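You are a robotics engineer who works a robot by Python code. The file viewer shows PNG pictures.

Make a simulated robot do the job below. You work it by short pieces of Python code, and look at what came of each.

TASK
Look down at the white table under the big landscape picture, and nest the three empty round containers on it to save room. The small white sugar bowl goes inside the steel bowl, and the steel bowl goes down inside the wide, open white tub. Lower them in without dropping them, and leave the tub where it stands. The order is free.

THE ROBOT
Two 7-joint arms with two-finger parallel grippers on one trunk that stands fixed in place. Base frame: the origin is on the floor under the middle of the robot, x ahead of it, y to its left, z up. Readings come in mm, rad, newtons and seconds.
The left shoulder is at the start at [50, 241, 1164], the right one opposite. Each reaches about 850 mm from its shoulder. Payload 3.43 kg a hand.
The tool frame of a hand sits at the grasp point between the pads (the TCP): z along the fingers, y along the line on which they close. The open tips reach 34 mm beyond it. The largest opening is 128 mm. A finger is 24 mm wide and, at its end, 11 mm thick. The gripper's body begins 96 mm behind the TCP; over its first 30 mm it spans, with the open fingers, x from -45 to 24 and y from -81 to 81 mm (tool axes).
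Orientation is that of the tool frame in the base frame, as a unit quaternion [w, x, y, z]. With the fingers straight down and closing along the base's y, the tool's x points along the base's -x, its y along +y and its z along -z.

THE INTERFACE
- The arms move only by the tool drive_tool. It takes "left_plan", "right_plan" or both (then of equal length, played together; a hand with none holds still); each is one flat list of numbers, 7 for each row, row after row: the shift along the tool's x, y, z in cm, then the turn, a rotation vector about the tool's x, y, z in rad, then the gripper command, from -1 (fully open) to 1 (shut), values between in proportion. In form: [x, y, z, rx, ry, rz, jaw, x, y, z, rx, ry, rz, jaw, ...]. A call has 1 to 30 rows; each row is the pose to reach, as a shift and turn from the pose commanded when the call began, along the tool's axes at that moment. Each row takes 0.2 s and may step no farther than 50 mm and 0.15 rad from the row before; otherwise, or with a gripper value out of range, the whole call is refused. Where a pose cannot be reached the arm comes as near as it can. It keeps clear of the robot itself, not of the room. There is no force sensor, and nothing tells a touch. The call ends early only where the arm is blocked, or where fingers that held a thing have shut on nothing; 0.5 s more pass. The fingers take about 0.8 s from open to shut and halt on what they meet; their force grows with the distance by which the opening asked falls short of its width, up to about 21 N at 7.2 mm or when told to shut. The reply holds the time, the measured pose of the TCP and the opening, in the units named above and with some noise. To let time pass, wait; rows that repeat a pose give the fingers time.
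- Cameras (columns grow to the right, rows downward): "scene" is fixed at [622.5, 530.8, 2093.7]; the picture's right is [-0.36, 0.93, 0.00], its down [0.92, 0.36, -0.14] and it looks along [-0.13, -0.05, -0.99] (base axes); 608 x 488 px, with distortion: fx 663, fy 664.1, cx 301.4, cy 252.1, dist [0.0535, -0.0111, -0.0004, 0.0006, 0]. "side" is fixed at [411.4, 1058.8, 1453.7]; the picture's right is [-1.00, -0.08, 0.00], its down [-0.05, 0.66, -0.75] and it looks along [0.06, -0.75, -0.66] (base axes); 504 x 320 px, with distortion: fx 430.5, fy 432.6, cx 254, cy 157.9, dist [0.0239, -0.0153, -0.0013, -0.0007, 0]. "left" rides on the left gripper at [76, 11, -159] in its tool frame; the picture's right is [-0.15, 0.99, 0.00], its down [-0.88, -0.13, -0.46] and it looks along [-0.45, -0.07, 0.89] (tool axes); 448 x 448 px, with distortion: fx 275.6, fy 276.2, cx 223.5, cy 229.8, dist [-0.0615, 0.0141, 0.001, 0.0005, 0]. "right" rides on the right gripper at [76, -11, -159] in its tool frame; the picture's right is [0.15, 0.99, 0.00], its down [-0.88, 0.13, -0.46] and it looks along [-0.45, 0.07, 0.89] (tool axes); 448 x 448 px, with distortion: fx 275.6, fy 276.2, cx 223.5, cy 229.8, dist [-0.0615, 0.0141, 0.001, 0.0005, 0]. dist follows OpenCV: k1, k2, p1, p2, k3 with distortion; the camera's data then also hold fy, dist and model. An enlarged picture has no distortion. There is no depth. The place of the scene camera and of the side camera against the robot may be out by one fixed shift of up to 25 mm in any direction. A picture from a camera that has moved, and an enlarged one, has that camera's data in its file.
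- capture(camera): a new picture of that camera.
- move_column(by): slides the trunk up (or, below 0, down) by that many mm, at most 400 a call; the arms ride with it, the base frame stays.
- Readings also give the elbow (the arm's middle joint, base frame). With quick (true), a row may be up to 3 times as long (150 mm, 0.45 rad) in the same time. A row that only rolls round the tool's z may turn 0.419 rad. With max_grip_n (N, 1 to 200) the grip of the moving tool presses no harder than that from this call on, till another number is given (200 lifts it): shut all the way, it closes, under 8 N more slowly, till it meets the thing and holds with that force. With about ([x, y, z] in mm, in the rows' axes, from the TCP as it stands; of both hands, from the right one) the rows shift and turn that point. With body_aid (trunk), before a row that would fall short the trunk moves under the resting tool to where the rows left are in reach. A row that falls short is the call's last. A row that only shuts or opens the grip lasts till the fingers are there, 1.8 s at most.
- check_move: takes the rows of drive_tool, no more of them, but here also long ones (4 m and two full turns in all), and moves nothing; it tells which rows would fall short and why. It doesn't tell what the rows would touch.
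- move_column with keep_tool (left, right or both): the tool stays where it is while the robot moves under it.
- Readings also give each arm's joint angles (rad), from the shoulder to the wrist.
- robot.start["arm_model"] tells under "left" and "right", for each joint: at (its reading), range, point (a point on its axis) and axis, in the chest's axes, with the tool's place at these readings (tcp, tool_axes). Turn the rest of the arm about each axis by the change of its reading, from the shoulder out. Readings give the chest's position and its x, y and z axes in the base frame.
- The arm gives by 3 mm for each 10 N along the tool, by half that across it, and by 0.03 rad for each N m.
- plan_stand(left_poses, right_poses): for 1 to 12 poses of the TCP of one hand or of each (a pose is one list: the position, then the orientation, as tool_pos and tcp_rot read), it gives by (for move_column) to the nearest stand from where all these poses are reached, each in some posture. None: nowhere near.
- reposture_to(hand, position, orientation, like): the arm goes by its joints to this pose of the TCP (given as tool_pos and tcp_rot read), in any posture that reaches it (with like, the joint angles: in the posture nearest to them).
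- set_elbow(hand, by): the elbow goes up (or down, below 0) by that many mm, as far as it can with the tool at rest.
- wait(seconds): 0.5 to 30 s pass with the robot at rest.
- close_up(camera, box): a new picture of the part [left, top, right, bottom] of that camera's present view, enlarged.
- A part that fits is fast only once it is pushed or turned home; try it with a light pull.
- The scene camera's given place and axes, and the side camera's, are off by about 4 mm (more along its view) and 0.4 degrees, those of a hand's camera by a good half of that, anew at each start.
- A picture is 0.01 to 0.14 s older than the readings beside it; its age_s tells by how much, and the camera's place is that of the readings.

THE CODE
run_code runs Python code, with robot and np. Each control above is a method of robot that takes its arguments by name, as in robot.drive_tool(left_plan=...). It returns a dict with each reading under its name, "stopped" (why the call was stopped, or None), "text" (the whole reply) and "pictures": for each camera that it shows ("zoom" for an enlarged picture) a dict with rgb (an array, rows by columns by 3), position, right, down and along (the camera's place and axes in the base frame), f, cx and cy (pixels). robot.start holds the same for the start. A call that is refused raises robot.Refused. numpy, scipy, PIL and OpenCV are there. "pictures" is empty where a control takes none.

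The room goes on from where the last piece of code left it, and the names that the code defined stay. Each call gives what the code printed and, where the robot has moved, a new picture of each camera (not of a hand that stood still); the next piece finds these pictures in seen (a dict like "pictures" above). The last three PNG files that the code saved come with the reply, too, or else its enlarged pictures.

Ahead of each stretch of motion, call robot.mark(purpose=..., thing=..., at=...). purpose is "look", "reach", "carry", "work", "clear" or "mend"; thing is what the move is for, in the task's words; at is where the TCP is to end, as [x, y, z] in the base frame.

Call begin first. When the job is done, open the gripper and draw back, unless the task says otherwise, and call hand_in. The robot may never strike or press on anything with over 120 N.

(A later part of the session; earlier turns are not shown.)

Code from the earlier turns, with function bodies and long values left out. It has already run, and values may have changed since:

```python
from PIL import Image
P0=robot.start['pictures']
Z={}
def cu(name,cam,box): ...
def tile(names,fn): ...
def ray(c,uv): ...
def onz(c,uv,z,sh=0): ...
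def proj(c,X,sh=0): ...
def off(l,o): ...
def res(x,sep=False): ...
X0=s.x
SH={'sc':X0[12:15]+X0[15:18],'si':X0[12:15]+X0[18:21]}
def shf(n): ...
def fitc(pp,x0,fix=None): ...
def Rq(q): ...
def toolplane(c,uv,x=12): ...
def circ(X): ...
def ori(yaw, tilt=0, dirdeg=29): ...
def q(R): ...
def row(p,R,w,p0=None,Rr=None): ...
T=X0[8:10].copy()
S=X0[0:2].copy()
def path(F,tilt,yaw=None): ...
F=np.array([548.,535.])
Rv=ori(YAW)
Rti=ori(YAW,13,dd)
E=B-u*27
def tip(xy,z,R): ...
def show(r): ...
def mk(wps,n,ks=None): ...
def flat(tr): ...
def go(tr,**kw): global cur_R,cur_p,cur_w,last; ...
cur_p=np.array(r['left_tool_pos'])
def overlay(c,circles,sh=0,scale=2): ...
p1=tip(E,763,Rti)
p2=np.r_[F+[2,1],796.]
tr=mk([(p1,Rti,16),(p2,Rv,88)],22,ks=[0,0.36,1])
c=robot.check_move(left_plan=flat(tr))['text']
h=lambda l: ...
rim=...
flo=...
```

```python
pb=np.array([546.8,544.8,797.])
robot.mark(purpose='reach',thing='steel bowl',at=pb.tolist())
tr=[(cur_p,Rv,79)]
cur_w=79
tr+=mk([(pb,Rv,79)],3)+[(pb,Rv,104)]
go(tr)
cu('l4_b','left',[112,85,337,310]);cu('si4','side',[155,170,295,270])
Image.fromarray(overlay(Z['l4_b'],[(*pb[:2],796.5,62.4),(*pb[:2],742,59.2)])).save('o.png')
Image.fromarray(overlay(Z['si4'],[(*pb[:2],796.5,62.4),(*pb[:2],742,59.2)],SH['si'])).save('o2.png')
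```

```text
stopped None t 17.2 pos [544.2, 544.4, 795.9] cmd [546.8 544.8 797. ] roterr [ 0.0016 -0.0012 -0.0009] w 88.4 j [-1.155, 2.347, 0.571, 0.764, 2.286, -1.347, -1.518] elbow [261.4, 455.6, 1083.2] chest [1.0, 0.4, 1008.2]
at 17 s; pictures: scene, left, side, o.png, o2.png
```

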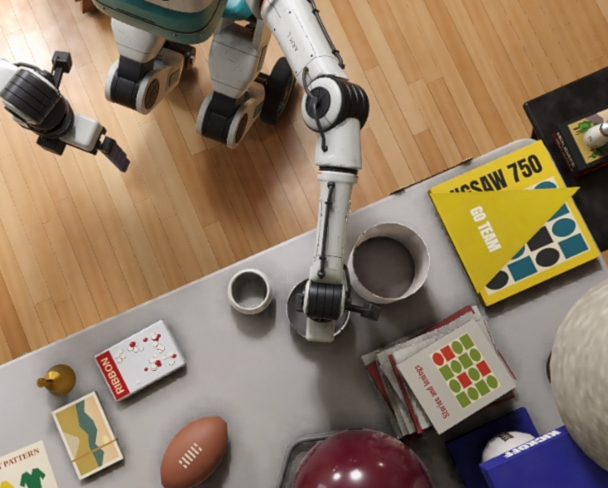

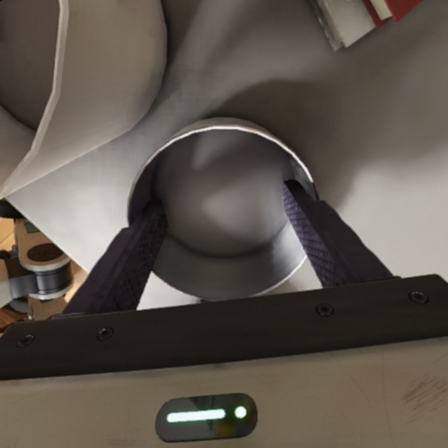

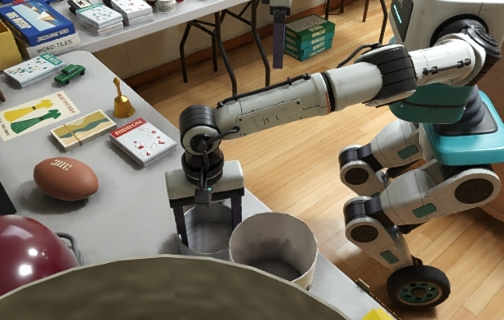

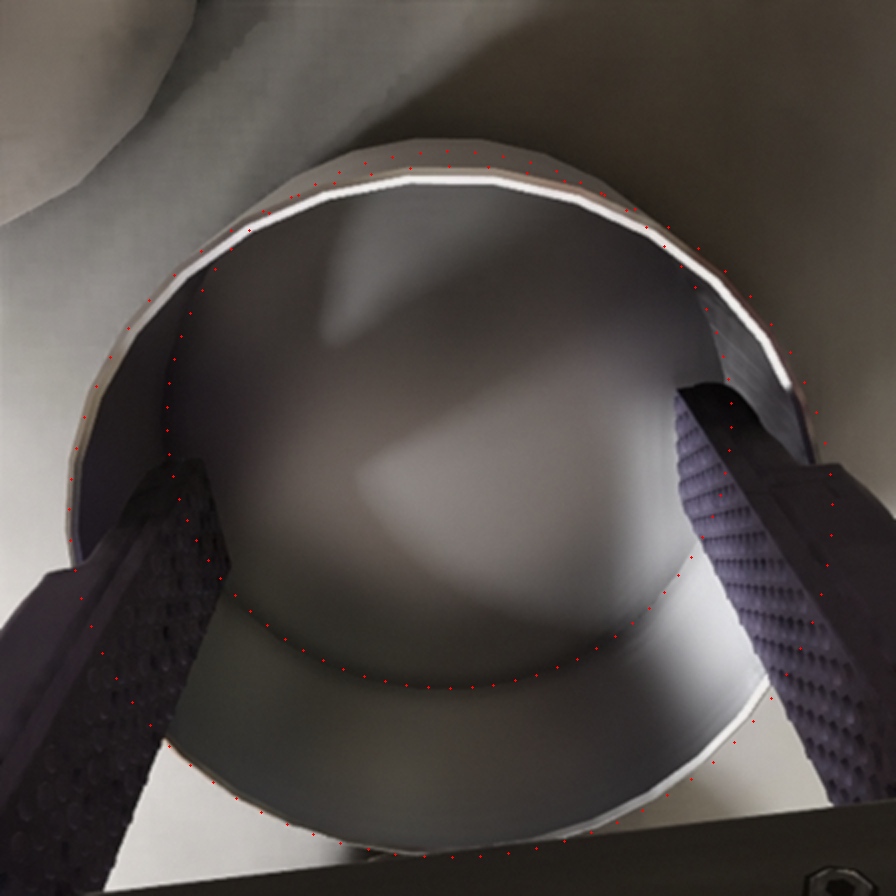

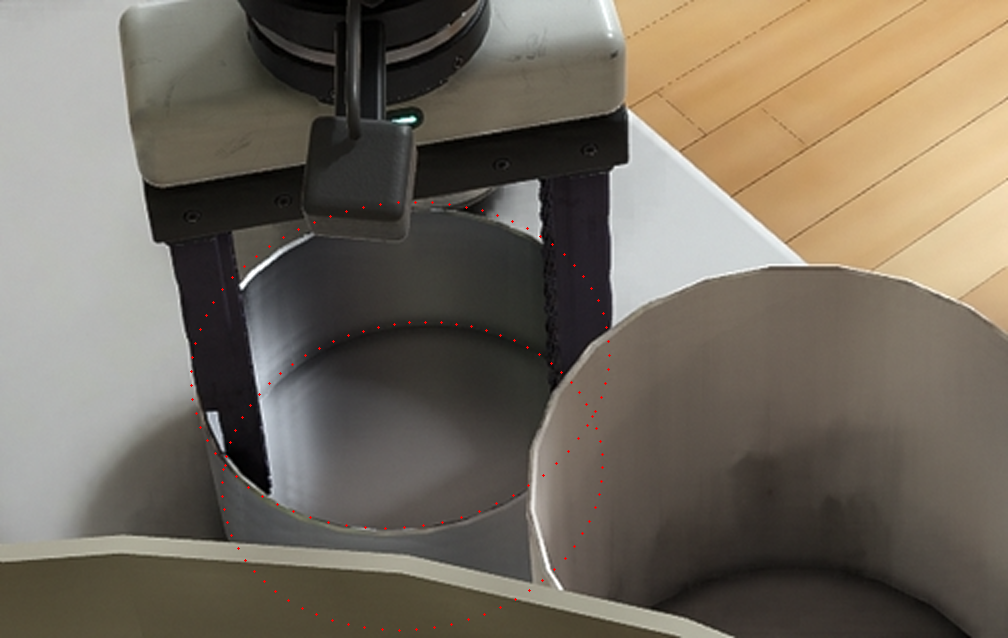

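```python
robot.mark(purpose='carry',thing='steel bowl',at=[float(T[0]),float(T[1]),800.])
tr=mk([(pb+[-2,-1,45],Rv,104)],6)
c=robot.check_move(left_plan=flat(tr))['text'];print(c)
if c.startswith('every'): go(tr)
cu('l5_b','left',[112,85,337,310])
tile(['l4_b','l5_b'],'o.png')
```

```text
every row is in reach
stopped None t 19.2 pos [542.8, 545.1, 840.8] cmd [544.8 543.8 842. ] roterr [ 0.0028  0.0004 -0.0009] w 88.4 j [-1.075, 2.358, 0.574, 0.745, 2.269, -1.44, -1.522] elbow [256.4, 451.2, 1099.7] chest [1.0, 0.5, 1008.2]
at 19 s; pictures: scene, left, side, o.png
```

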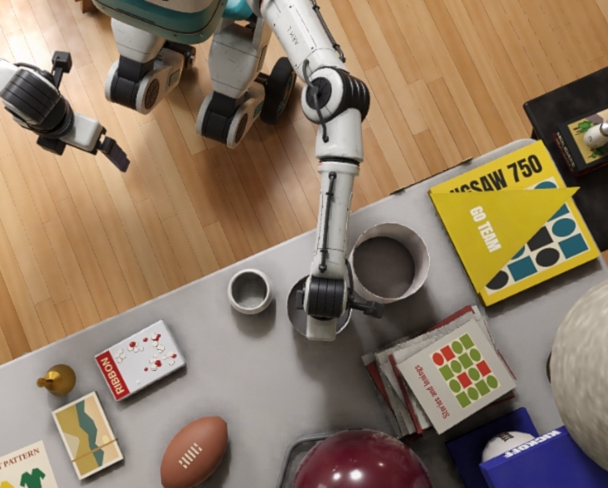

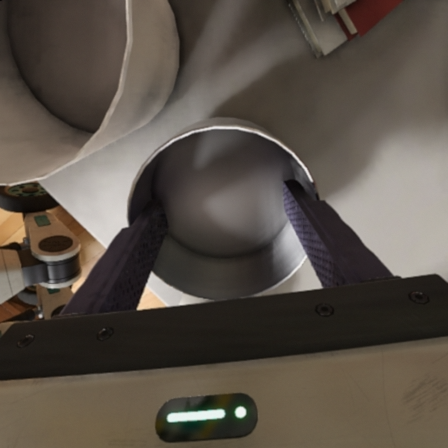

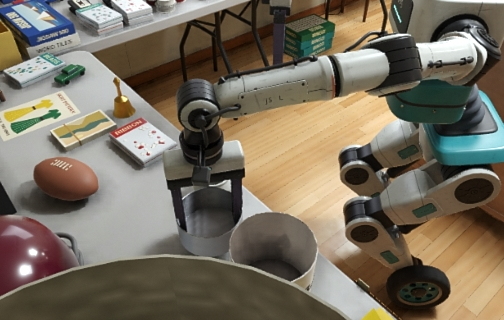

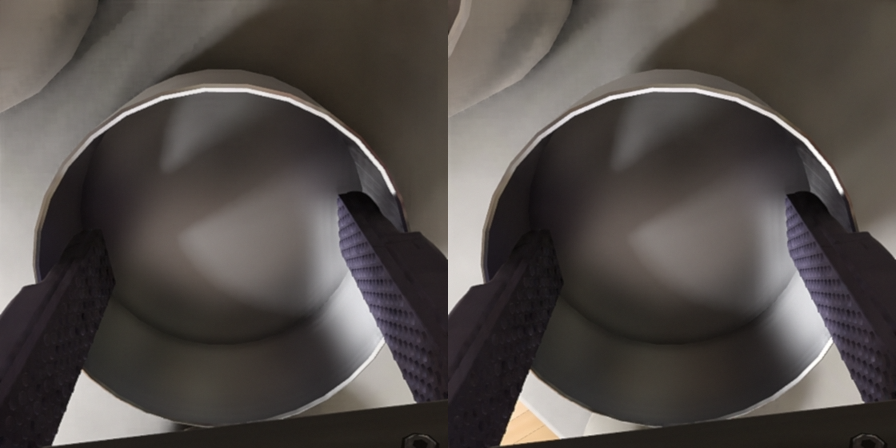

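```python
cu('l5_t','left',[0,0,200,200])
pT=np.r_[T+[1.5,0],960.]
tr=mk([([540,545,930],Rv,104),([522,559,962],Rv,104),([470,601,968],Rv,104),(pT,Rv,104)],16)
c=robot.check_move(left_plan=flat(tr))['text'];print(c)
if c.startswith('every'): go(tr)
cu('l6','left',[102,55,347,300]);cu('si6','side',[190,150,370,300]);cu('sc6','scene',[330,205,460,315])
pm=np.array(last['left_tool_pos'])
cs=[X0[8:12],(*T,737,71),(pm[0]+1,pm[1],pm[2],62.4),(pm[0]+1,pm[1],pm[2]-57,61)]
Image.fromarray(np.hstack([overlay(Z['l6'],cs),overlay(Z['l5_t'],cs[:2])])).save('o.png')
Image.fromarray(overlay(Z['si6'],cs,SH['si'],3)).save('o2.png')
Image.fromarray(overlay(Z['sc6'],cs,SH['sc'])).save('o3.png')
```

```text
every row is in reach
stopped None t 25.1 pos [421.2, 638.6, 957.5] cmd [422.1 638.4 960. ] roterr [0.     0.     0.0019] w 88.4 j [-0.576, 2.129, 0.412, 0.834, 2.07, -1.71, -1.688] elbow [153.9, 500.2, 1140.9] chest [0.4, -0.9, 1009.3]
at 25 s; pictures: scene, left, side, o.png, o2.png, o3.png
```

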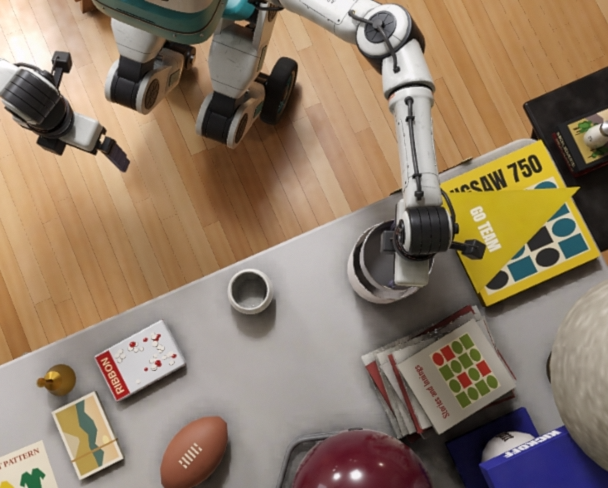

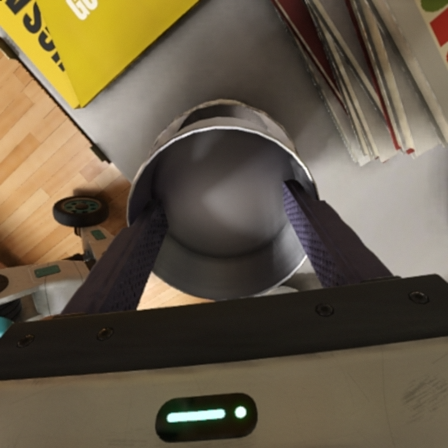

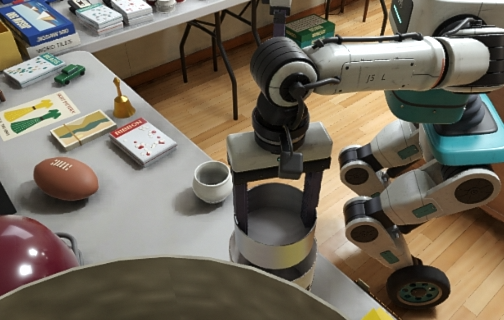

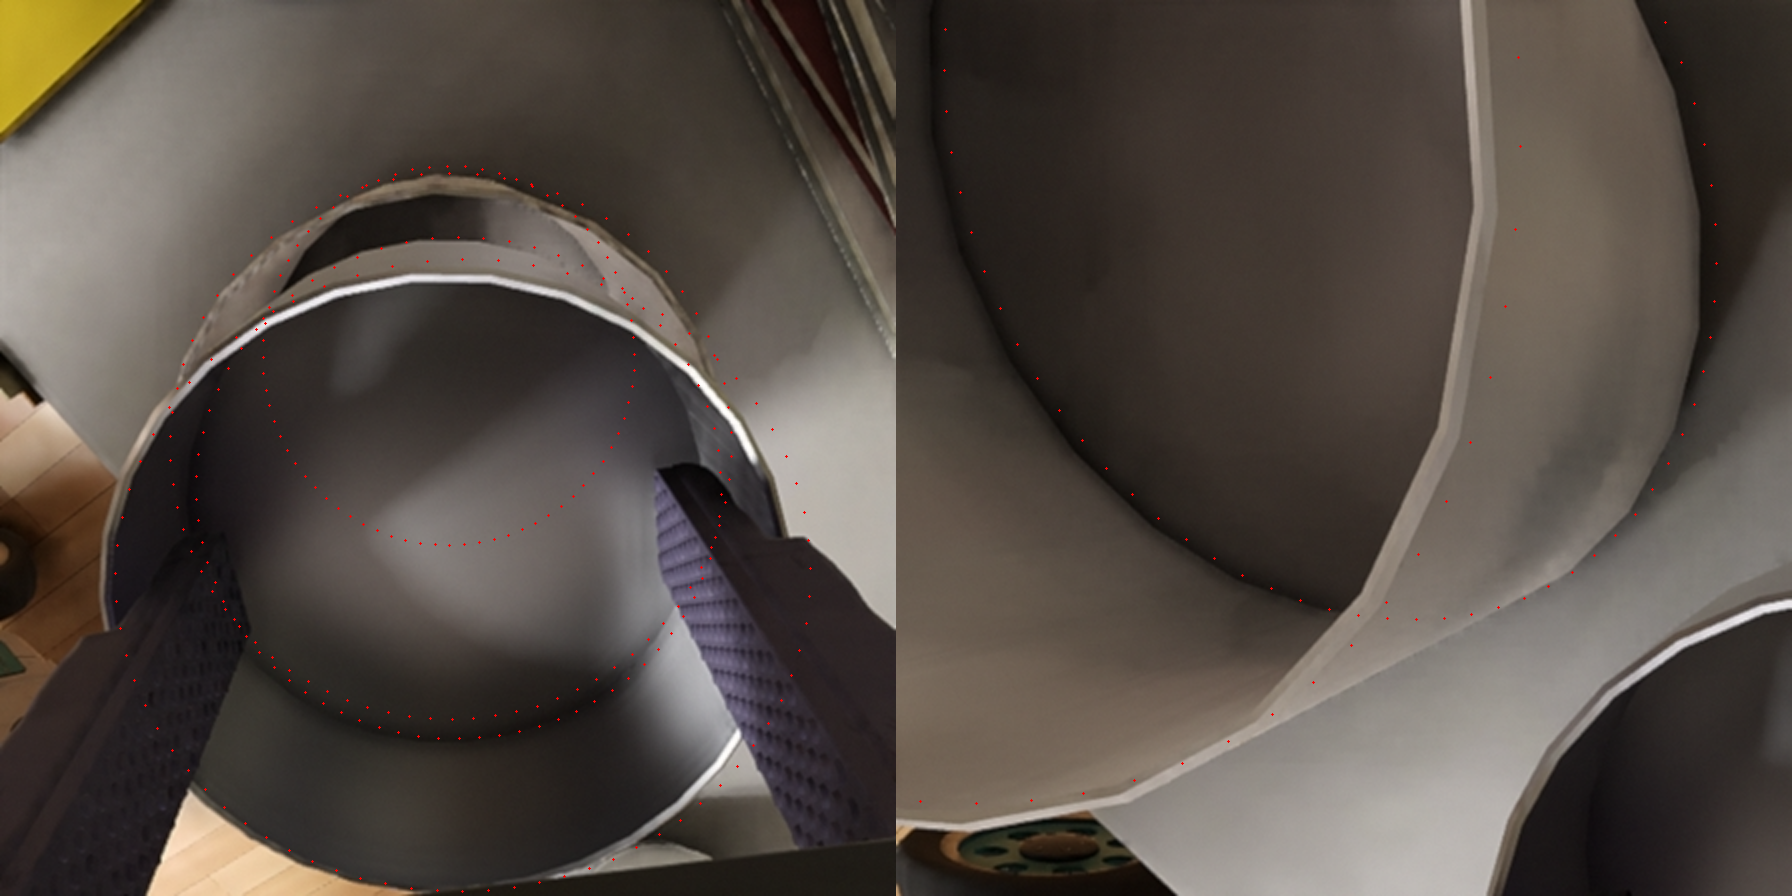

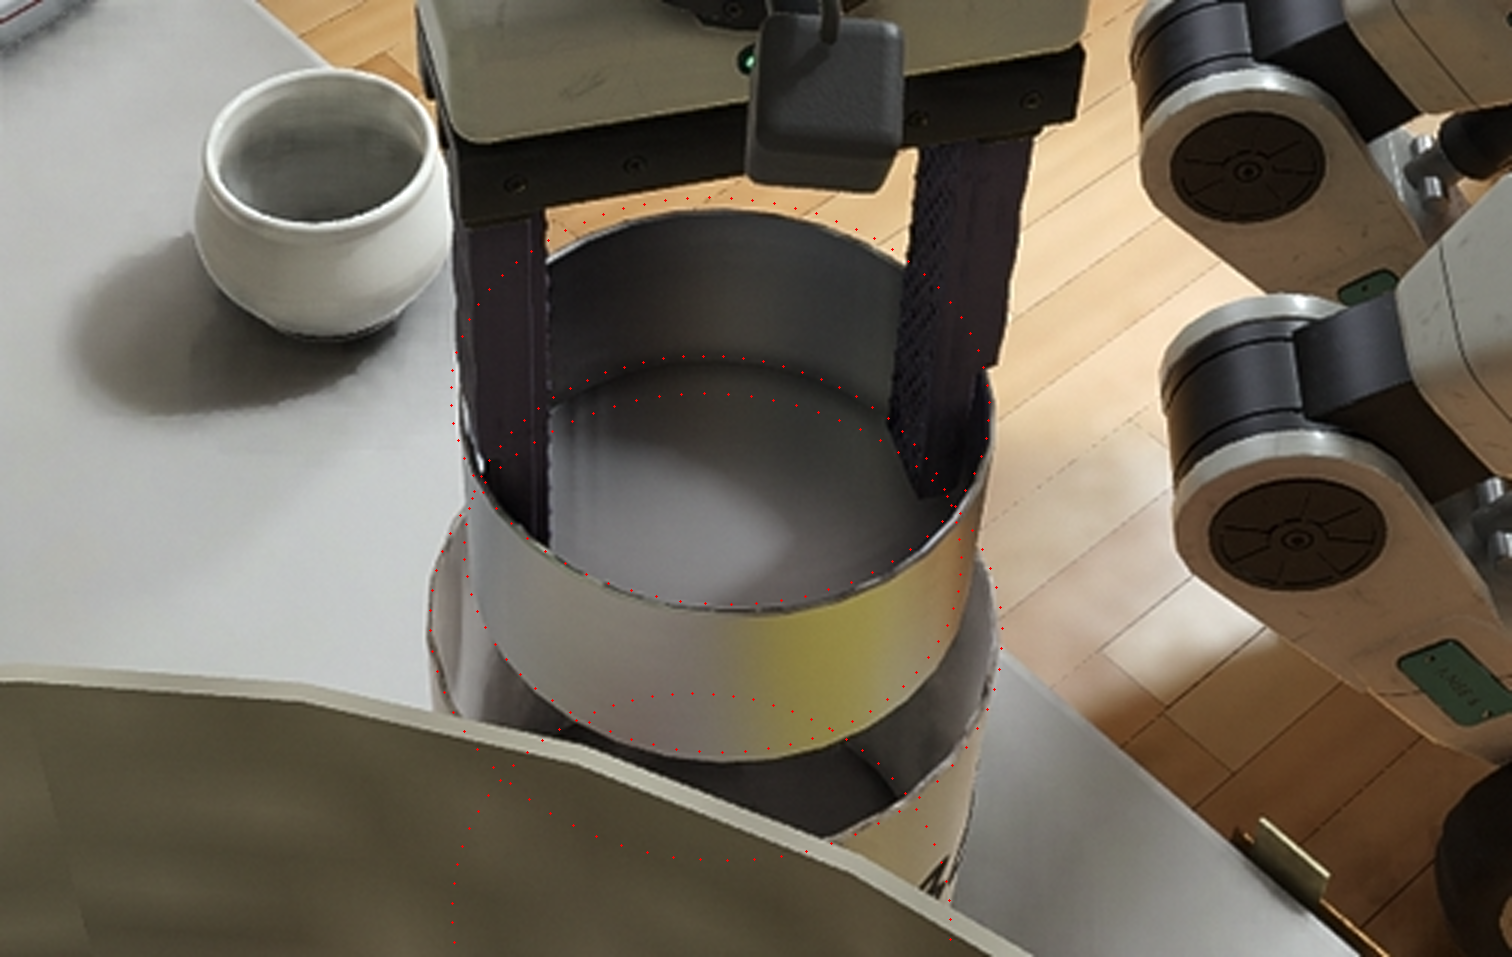

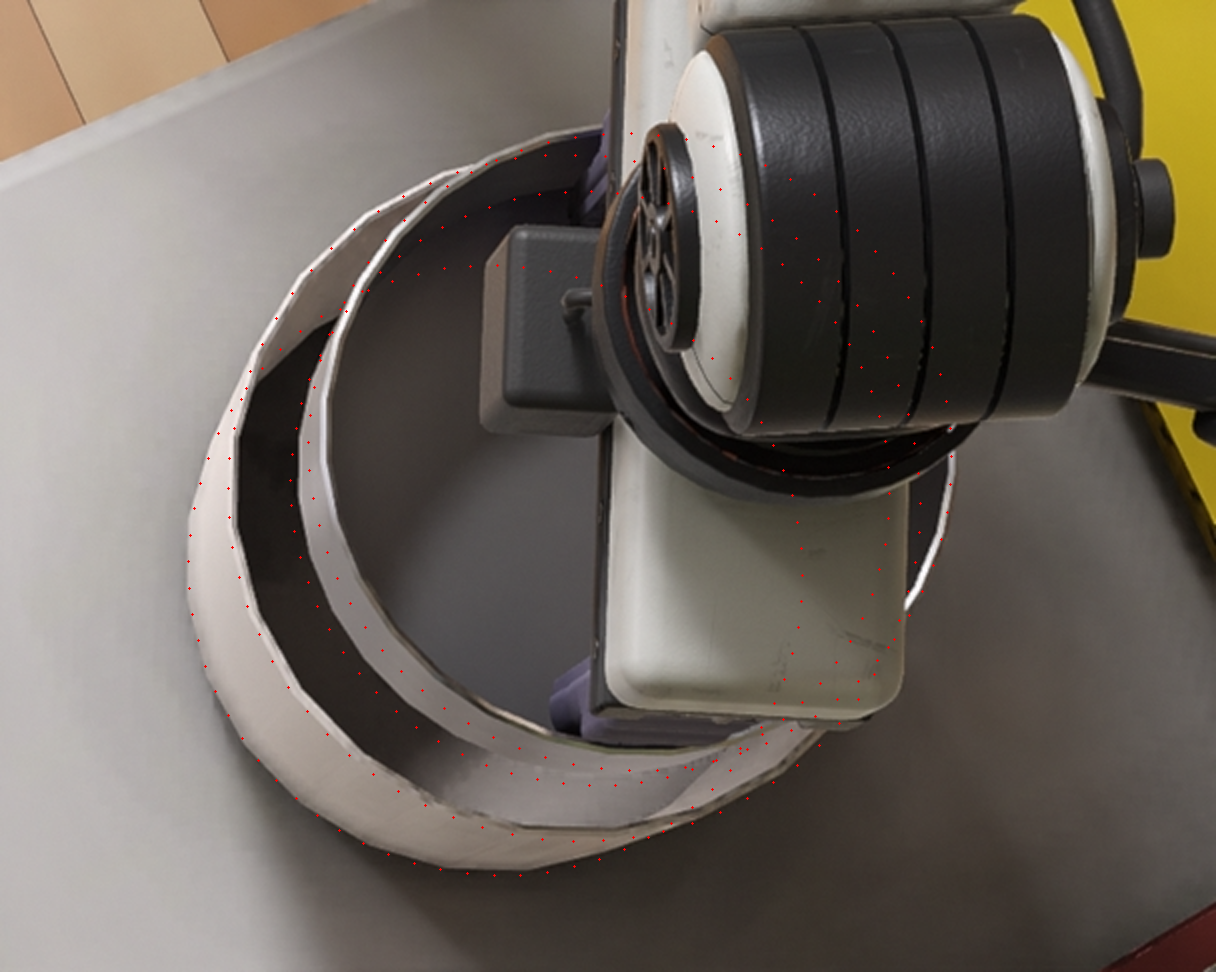

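```python
tr=mk([([421.2,638.3,880],Rv,104)],9)
go(tr)
cu('l7','left',[97,70,352,325]);cu('si7','side',[205,185,345,300]);cu('sc7','scene',[330,205,460,315])
tile(['l7','si7','sc7'],'o.png')
```

```text
stopped None t 29.5 pos [420.2, 637.7, 877.9] cmd [421.2 638.3 880. ] roterr [0.0028 0.0004 0.0019] w 88.4 j [-0.607, 2.012, 0.384, 1.009, 2.016, -1.546, -1.611] elbow [143.3, 519.1, 1110.9] chest [0.4, -0.9, 1009.3]
at 30 s; pictures: scene, left, side, o.png
```

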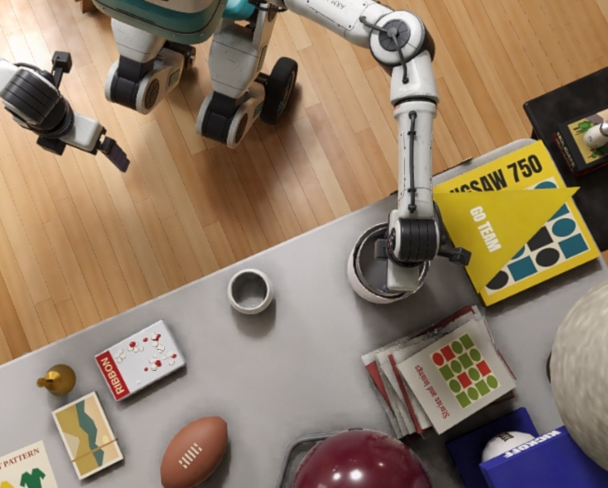

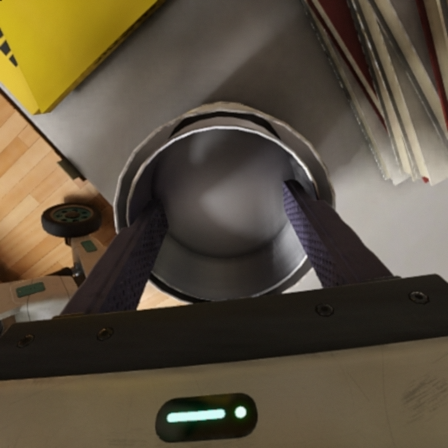

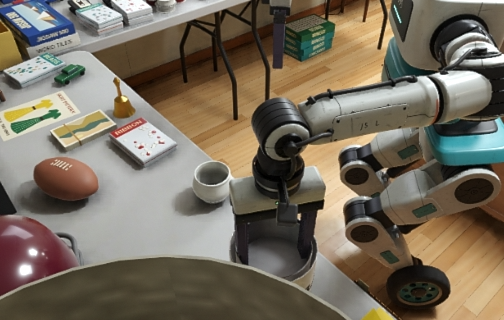

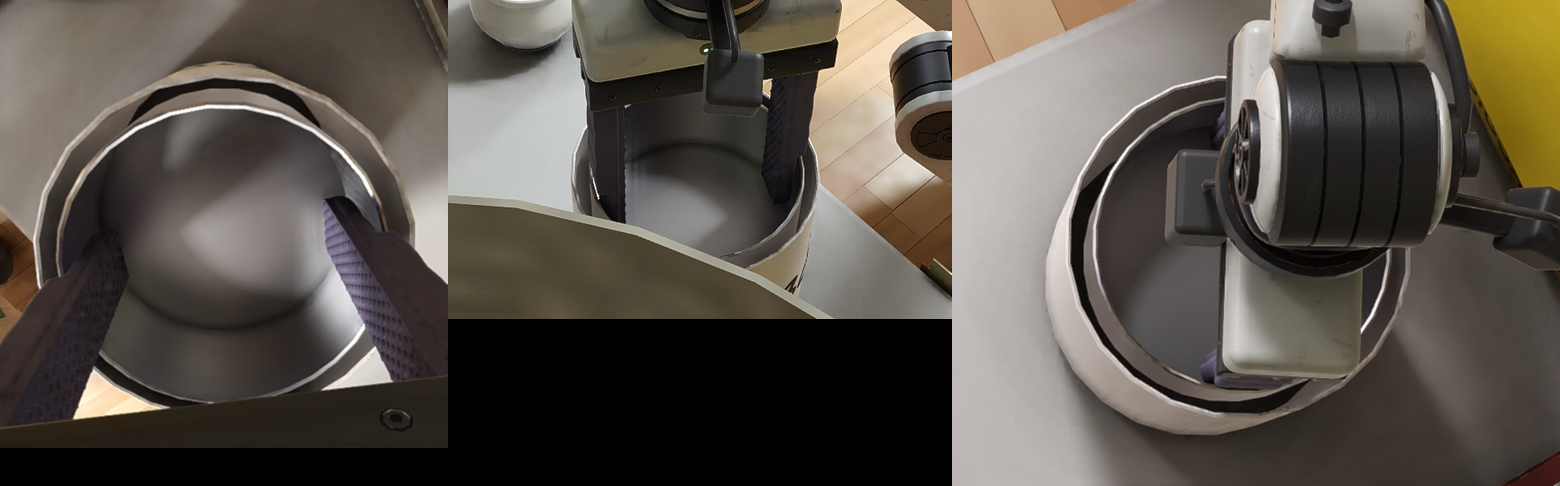

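```python
tr=mk([([421.6,638.9,799.5],Rv,104)],10)
go(tr)
cu('l8_b','left',[112,85,337,310]);cu('si8','side',[205,185,345,300]);cu('sc8','scene',[330,205,460,315])
tile(['l5_b','l8_b'],'o.png');tile(['si8','sc8'],'o2.png')
```

```text
stopped None t 34.1 pos [419.9, 639.4, 799.8] cmd [421.6 638.9 799.5] roterr [ 0.0016 -0.0012 -0.0009] w 88.4 j [-0.747, 1.953, 0.386, 1.073, 2.014, -1.37, -1.59] elbow [144.4, 527.7, 1083.7] chest [0.2, -1.1, 1009.4]
at 34 s; pictures: scene, left, side, o.png, o2.png
```

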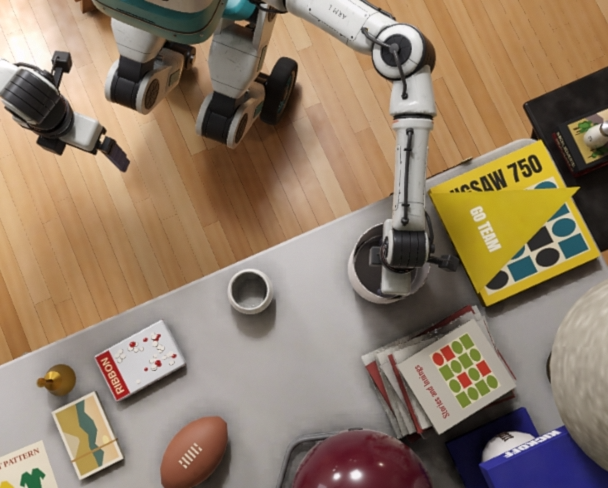

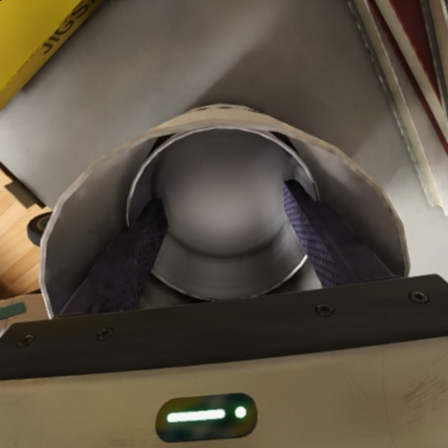

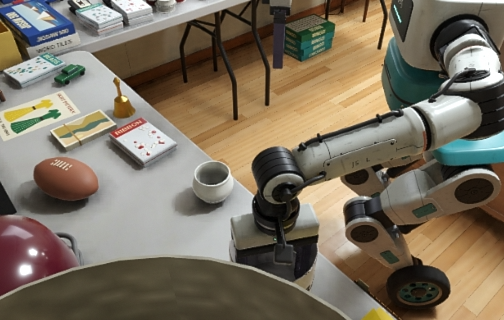

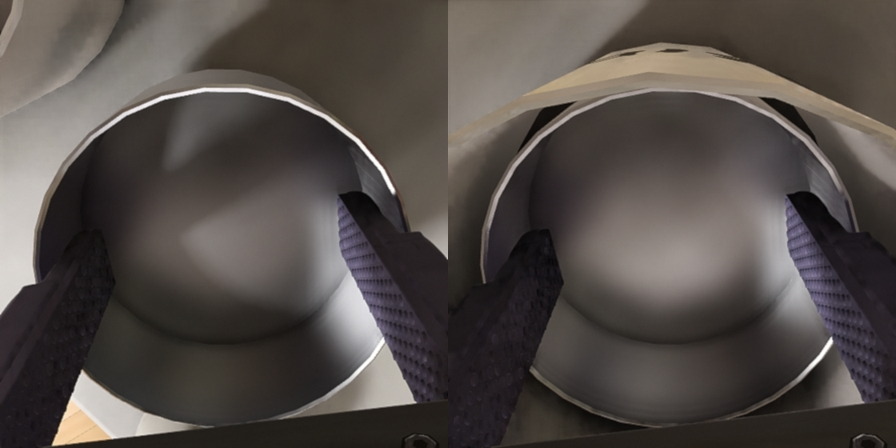

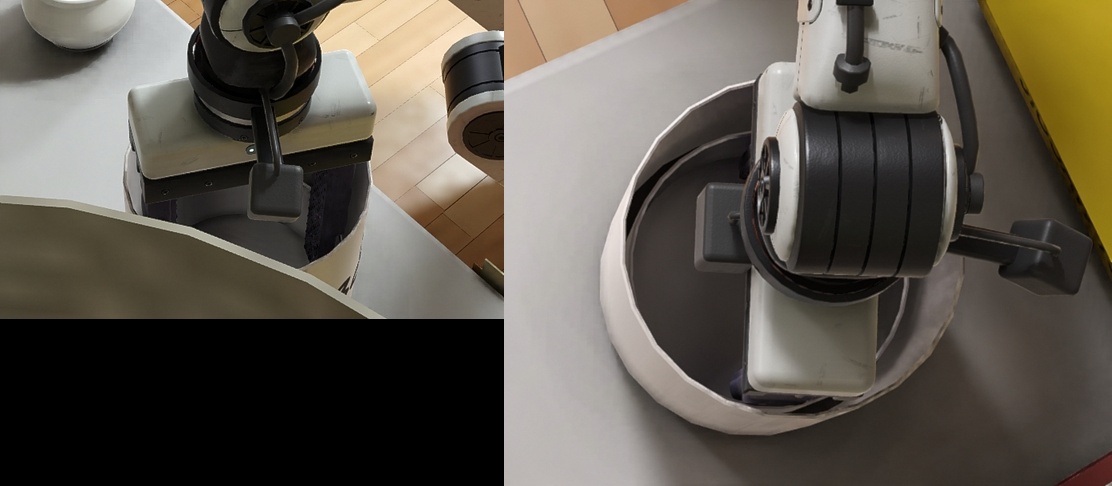

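```python
robot.mark(purpose='clear',thing='steel bowl',at=[421.6,638.9,799.5])
go([(cur_p,Rv,70)])
robot.mark(purpose='reach',thing='small white sugar bowl',at=[float(S[0]),float(S[1]),813.])
if not last['stopped'] and last['left_gripper_width']<75:
    pS=np.r_[S+[1.5,0],868.]
    tr=mk([([422,638,890],Rv,30),([440,610,932],Rv,16),([495,520,930],Rv,16),([550,430,900],Rv,16),(pS,Rv,16)],19)
    c=robot.check_move(left_plan=flat(tr))['text'];print(c)
    if c.startswith('every'): go(tr)
    cu('l9','left',[150,100,300,250]);cu('si9','side',[155,125,275,215])
    Image.fromarray(overlay(Z['l9'],[X0[0:4],(*S,800.6,34.5),(*S,773,45)])).save('o.png')
    Image.fromarray(overlay(Z['si9'],[X0[0:4]],SH['si'])).save('o2.png')
```

```text
stopped None t 35.1 pos [421.7, 639.0, 796.5] cmd [421.6 638.9 799.5] roterr [ 0.0016 -0.0012 -0.0009] w 70.3 j [-0.747, 1.951, 0.384, 1.077, 2.012, -1.368, -1.588] elbow [148.5, 525.0, 1085.3] chest [0.3, -1.0, 1009.2]
every row is in reach
stopped None t 39.3 pos [561.7, 407.3, 864.8] cmd [563.1 407.6 868. ] roterr [0.0028 0.0004 0.0019] w 15.9 j [-0.951, 2.482, 0.613, 1.065, 2.26, -1.389, -1.155] elbow [264.4, 423.5, 1143.9] chest [-0.4, -0.4, 1009.2]
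at 39 s; pictures: scene, left, side, o.png, o2.png
```

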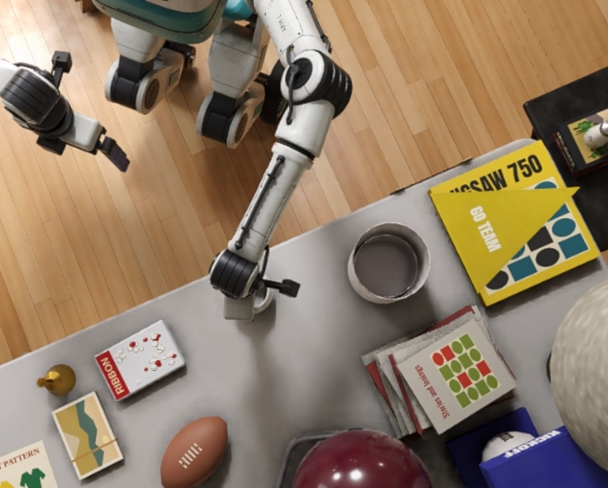

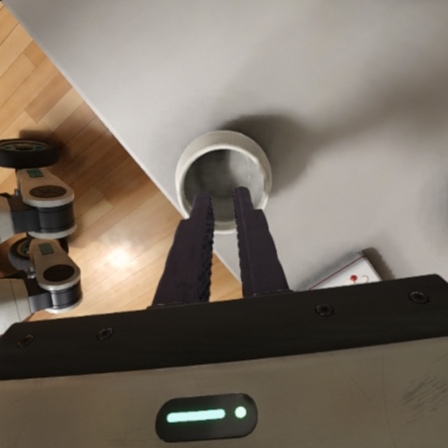

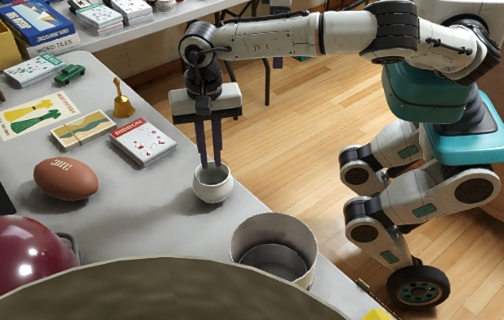

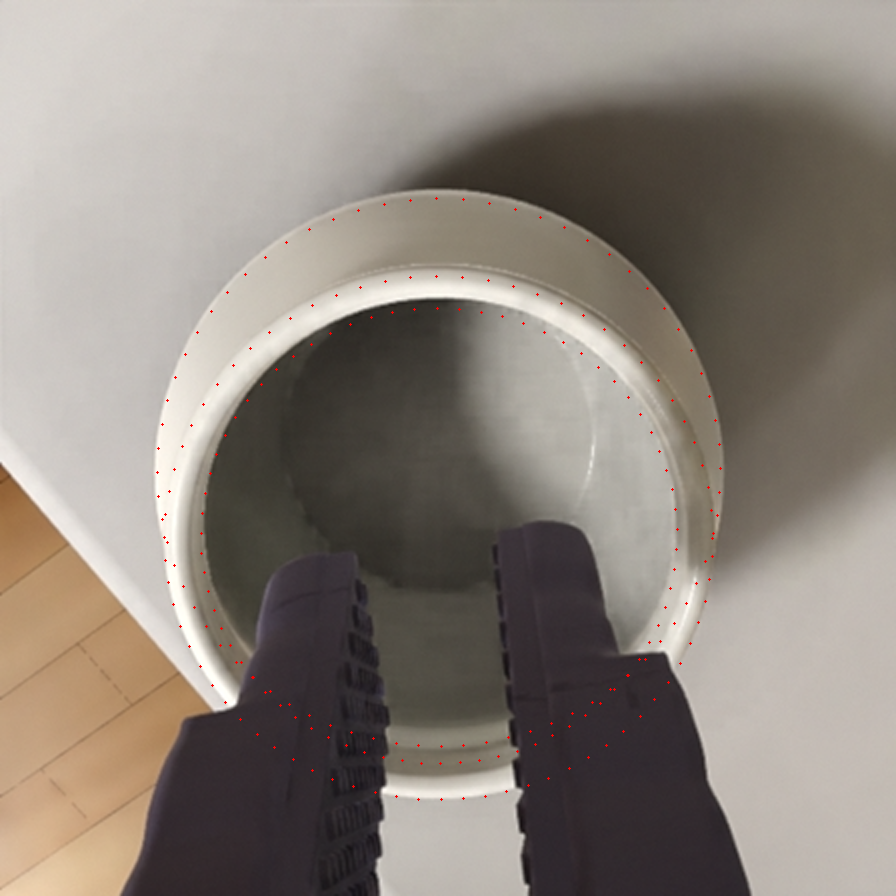

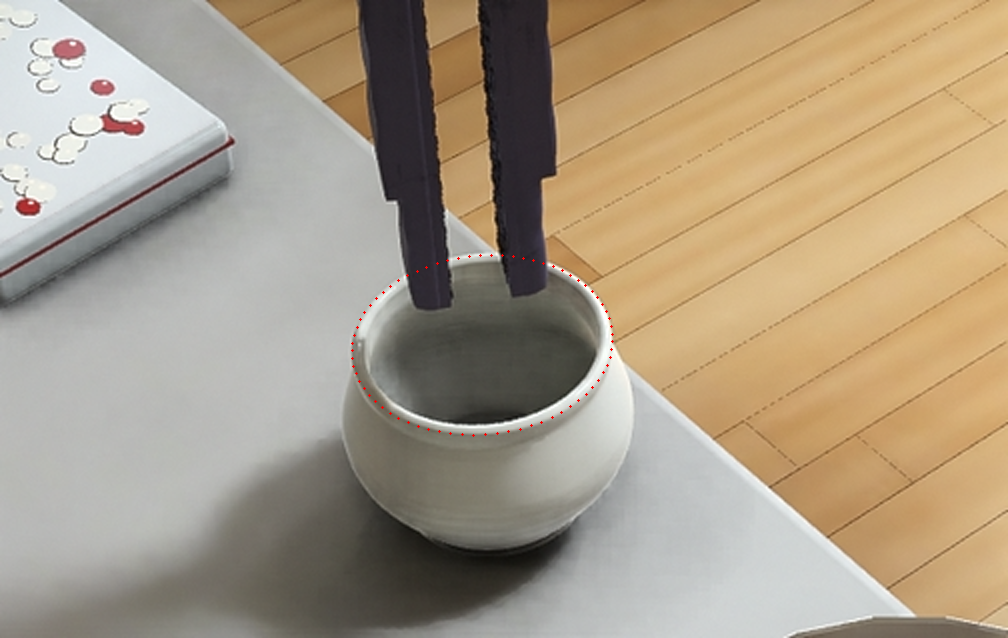

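```python
pG=np.array([563.,408.5,814.])
tr=mk([(pG,Rv,16)],6)+[(pG,Rv,54)]
c=robot.check_move(left_plan=flat(tr))['text'];print(c)
if c.startswith('every'):
    go(tr);zpick=last['left_tool_pos'][2]
    cu('l10','left',[140,110,310,280]);cu('si10','side',[155,125,275,215])
    if not last['stopped'] and 30<last['left_gripper_width']<47:
        robot.mark(purpose='carry',thing='small white sugar bowl',at=[float(T[0]),float(T[1]),820.])
        go(mk([(pG+[-4,6,35],Rv,54)],5))
        cu('l11','left',[140,110,310,280]);cu('si11','side',[155,125,275,215])
        tile(['l10','l11'],'o.png');tile(['si10','si11'],'o2.png')
cu('sc11','scene',[330,215,450,311])
Image.fromarray(overlay(Z['sc11'],[X0[8:12],(*T,798,62)],SH['sc'])).save('o3.png')
```

```text
every row is in reach
stopped None t 45.6 pos [562.2, 408.5, 812.7] cmd [563.  408.5 814. ] roterr [0.0028 0.0004 0.0019] w 43.9 j [-1.035, 2.463, 0.609, 1.101, 2.234, -1.283, -1.14] elbow [270.9, 428.3, 1122.6] chest [-0.4, -0.4, 1009.2]
stopped None t 47.3 pos [557.7, 414.5, 845.4] cmd [559.  414.5 849. ] roterr [0.     0.     0.0019] w 43.9 j [-0.958, 2.464, 0.583, 1.093, 2.262, -1.346, -1.162] elbow [264.0, 428.5, 1137.4] chest [-0.2, -0.3, 1008.6]
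at 48 s; pictures: scene, left, side, o.png, o2.png, o3.png
```

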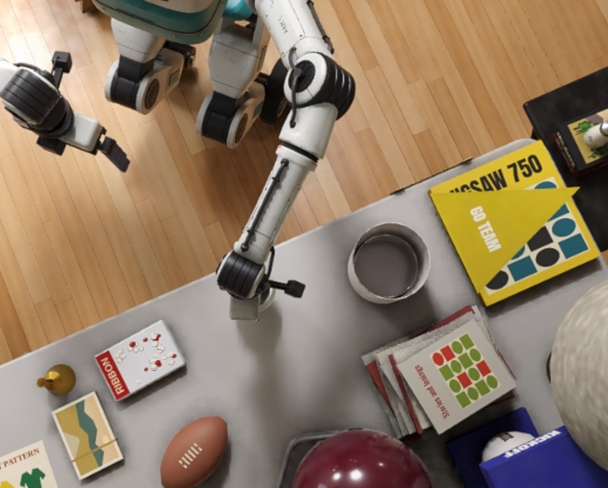

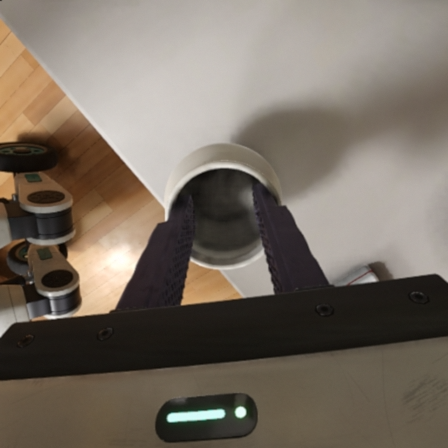

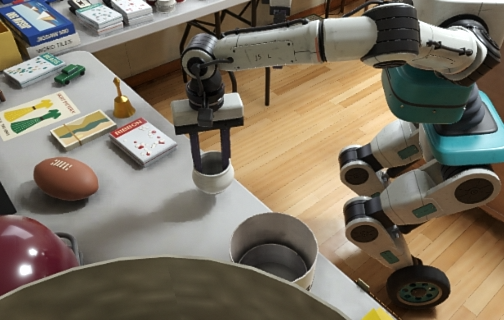

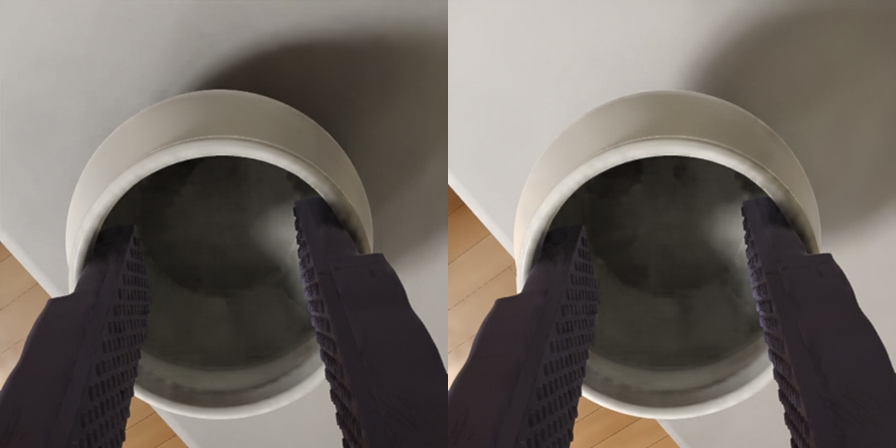

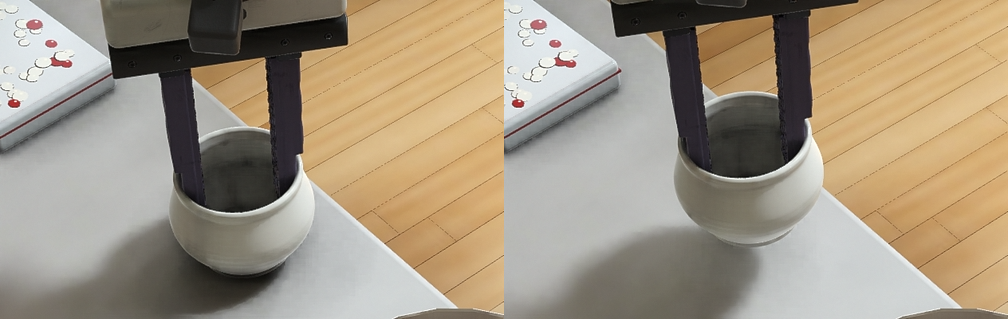

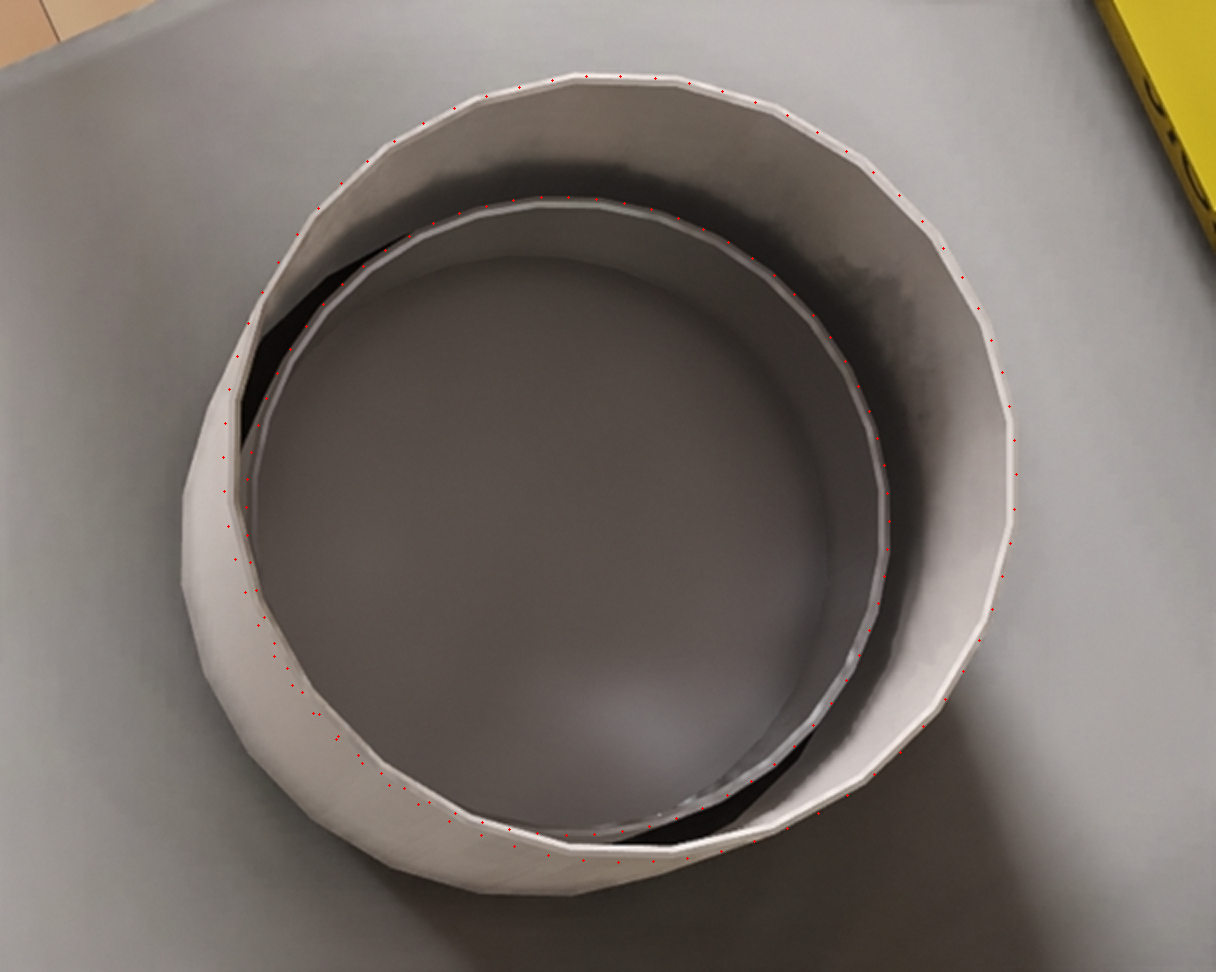

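```python
Tc=[421.6,638.9]
tr=mk([([528,466,940],Rv,54),([485,535,980],Rv,54),([435,617,980],Rv,54),(Tc+[945],Rv,54),(Tc+[821.5],Rv,54)],27)
c=robot.check_move(left_plan=flat(tr))['text'];print(c)
if c.startswith('every'): go(tr)
cu('l12','left',[140,110,310,280]);cu('sc12','scene',[330,205,460,315])
tile(['l11','l12','sc12'],'o.png')
```

```text
every row is in reach
stopped None t 55.9 pos [419.6, 638.9, 820.4] cmd [421.6 638.9 821.5] roterr [ 0.0016 -0.0012  0.0019] w 44.0 j [-0.693, 1.957, 0.386, 1.073, 1.995, -1.424, -1.585] elbow [140.6, 526.7, 1093.0] chest [-0.5, -0.5, 1008.7]
at 56 s; pictures: scene, left, side, o.png
```

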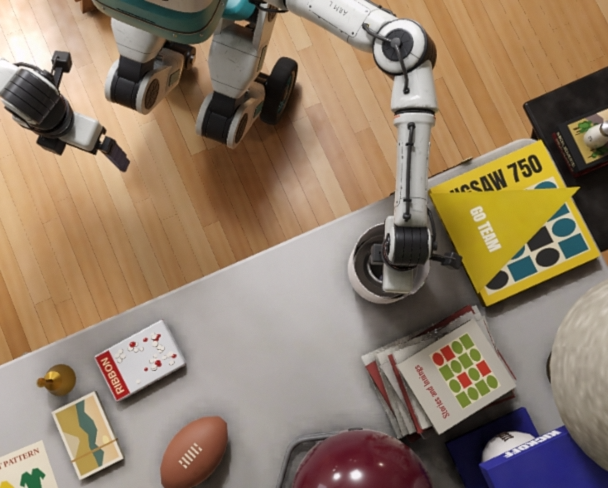

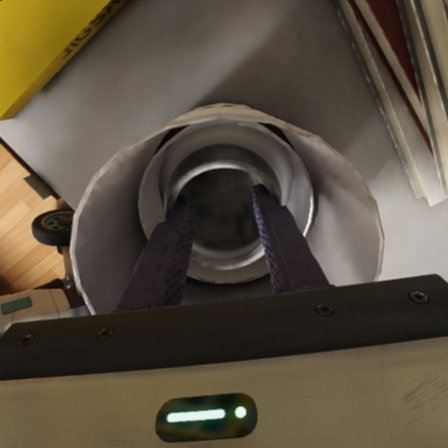

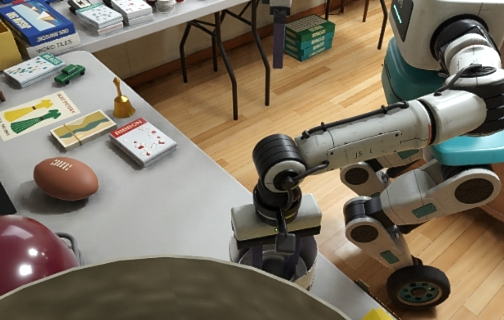

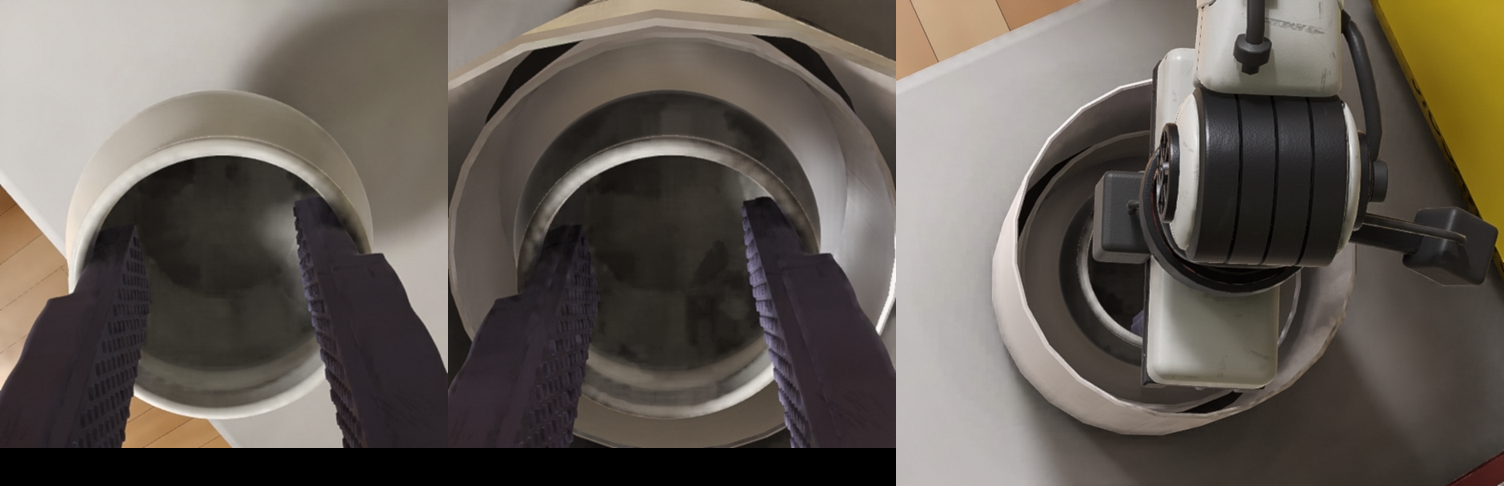

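```python
pE=[395.,520.,985.]
robot.mark(purpose='clear',thing='small white sugar bowl',at=pE)
go([(cur_p,Rv,22)])
if not last['stopped'] and last['left_gripper_width']<27:
    tr=mk([(Tc+[880],Rv,22),([420,634,930],Rv,22),([409,585,972],Rv,85),(pE,Rv,128)],13)
    c=robot.check_move(left_plan=flat(tr))['text'];print(c)
    if c.startswith('every'): go(tr)
cu('sc13','scene',[330,215,450,311]);cu('si13','side',[205,205,345,295])
tile(['sc_t','sc13','si13'],'o.png')
now=robot.capture(camera='scene')['pictures']['scene']['rgb']
Image.fromarray(np.hstack([P0['scene']['rgb'],now,np.clip(3*np.abs(now.astype(int)-P0['scene']['rgb']),0,255).astype('uint8')])).save('d.png')
```

```text
stopped None t 57.2 pos [420.1, 638.8, 816.7] cmd [421.6 638.9 821.5] roterr [ 0.0032 -0.0024  0.0035] w 21.6 j [-0.689, 1.951, 0.384, 1.079, 1.991, -1.419, -1.581] elbow [141.7, 527.4, 1090.9] chest [-0.4, -0.4, 1008.6]
every row is in reach
stopped None t 60.3 pos [396.0, 519.9, 983.7] cmd [395. 520. 985.] roterr [0.0024 0.0032 0.0019] w 127.7 j [-0.227, 2.068, 0.382, 1.407, 2.033, -1.761, -1.227] elbow [104.8, 510.7, 1155.3] chest [-0.4, -0.4, 1008.9]
at 60 s; pictures: scene, left, side, o.png, d.png
```

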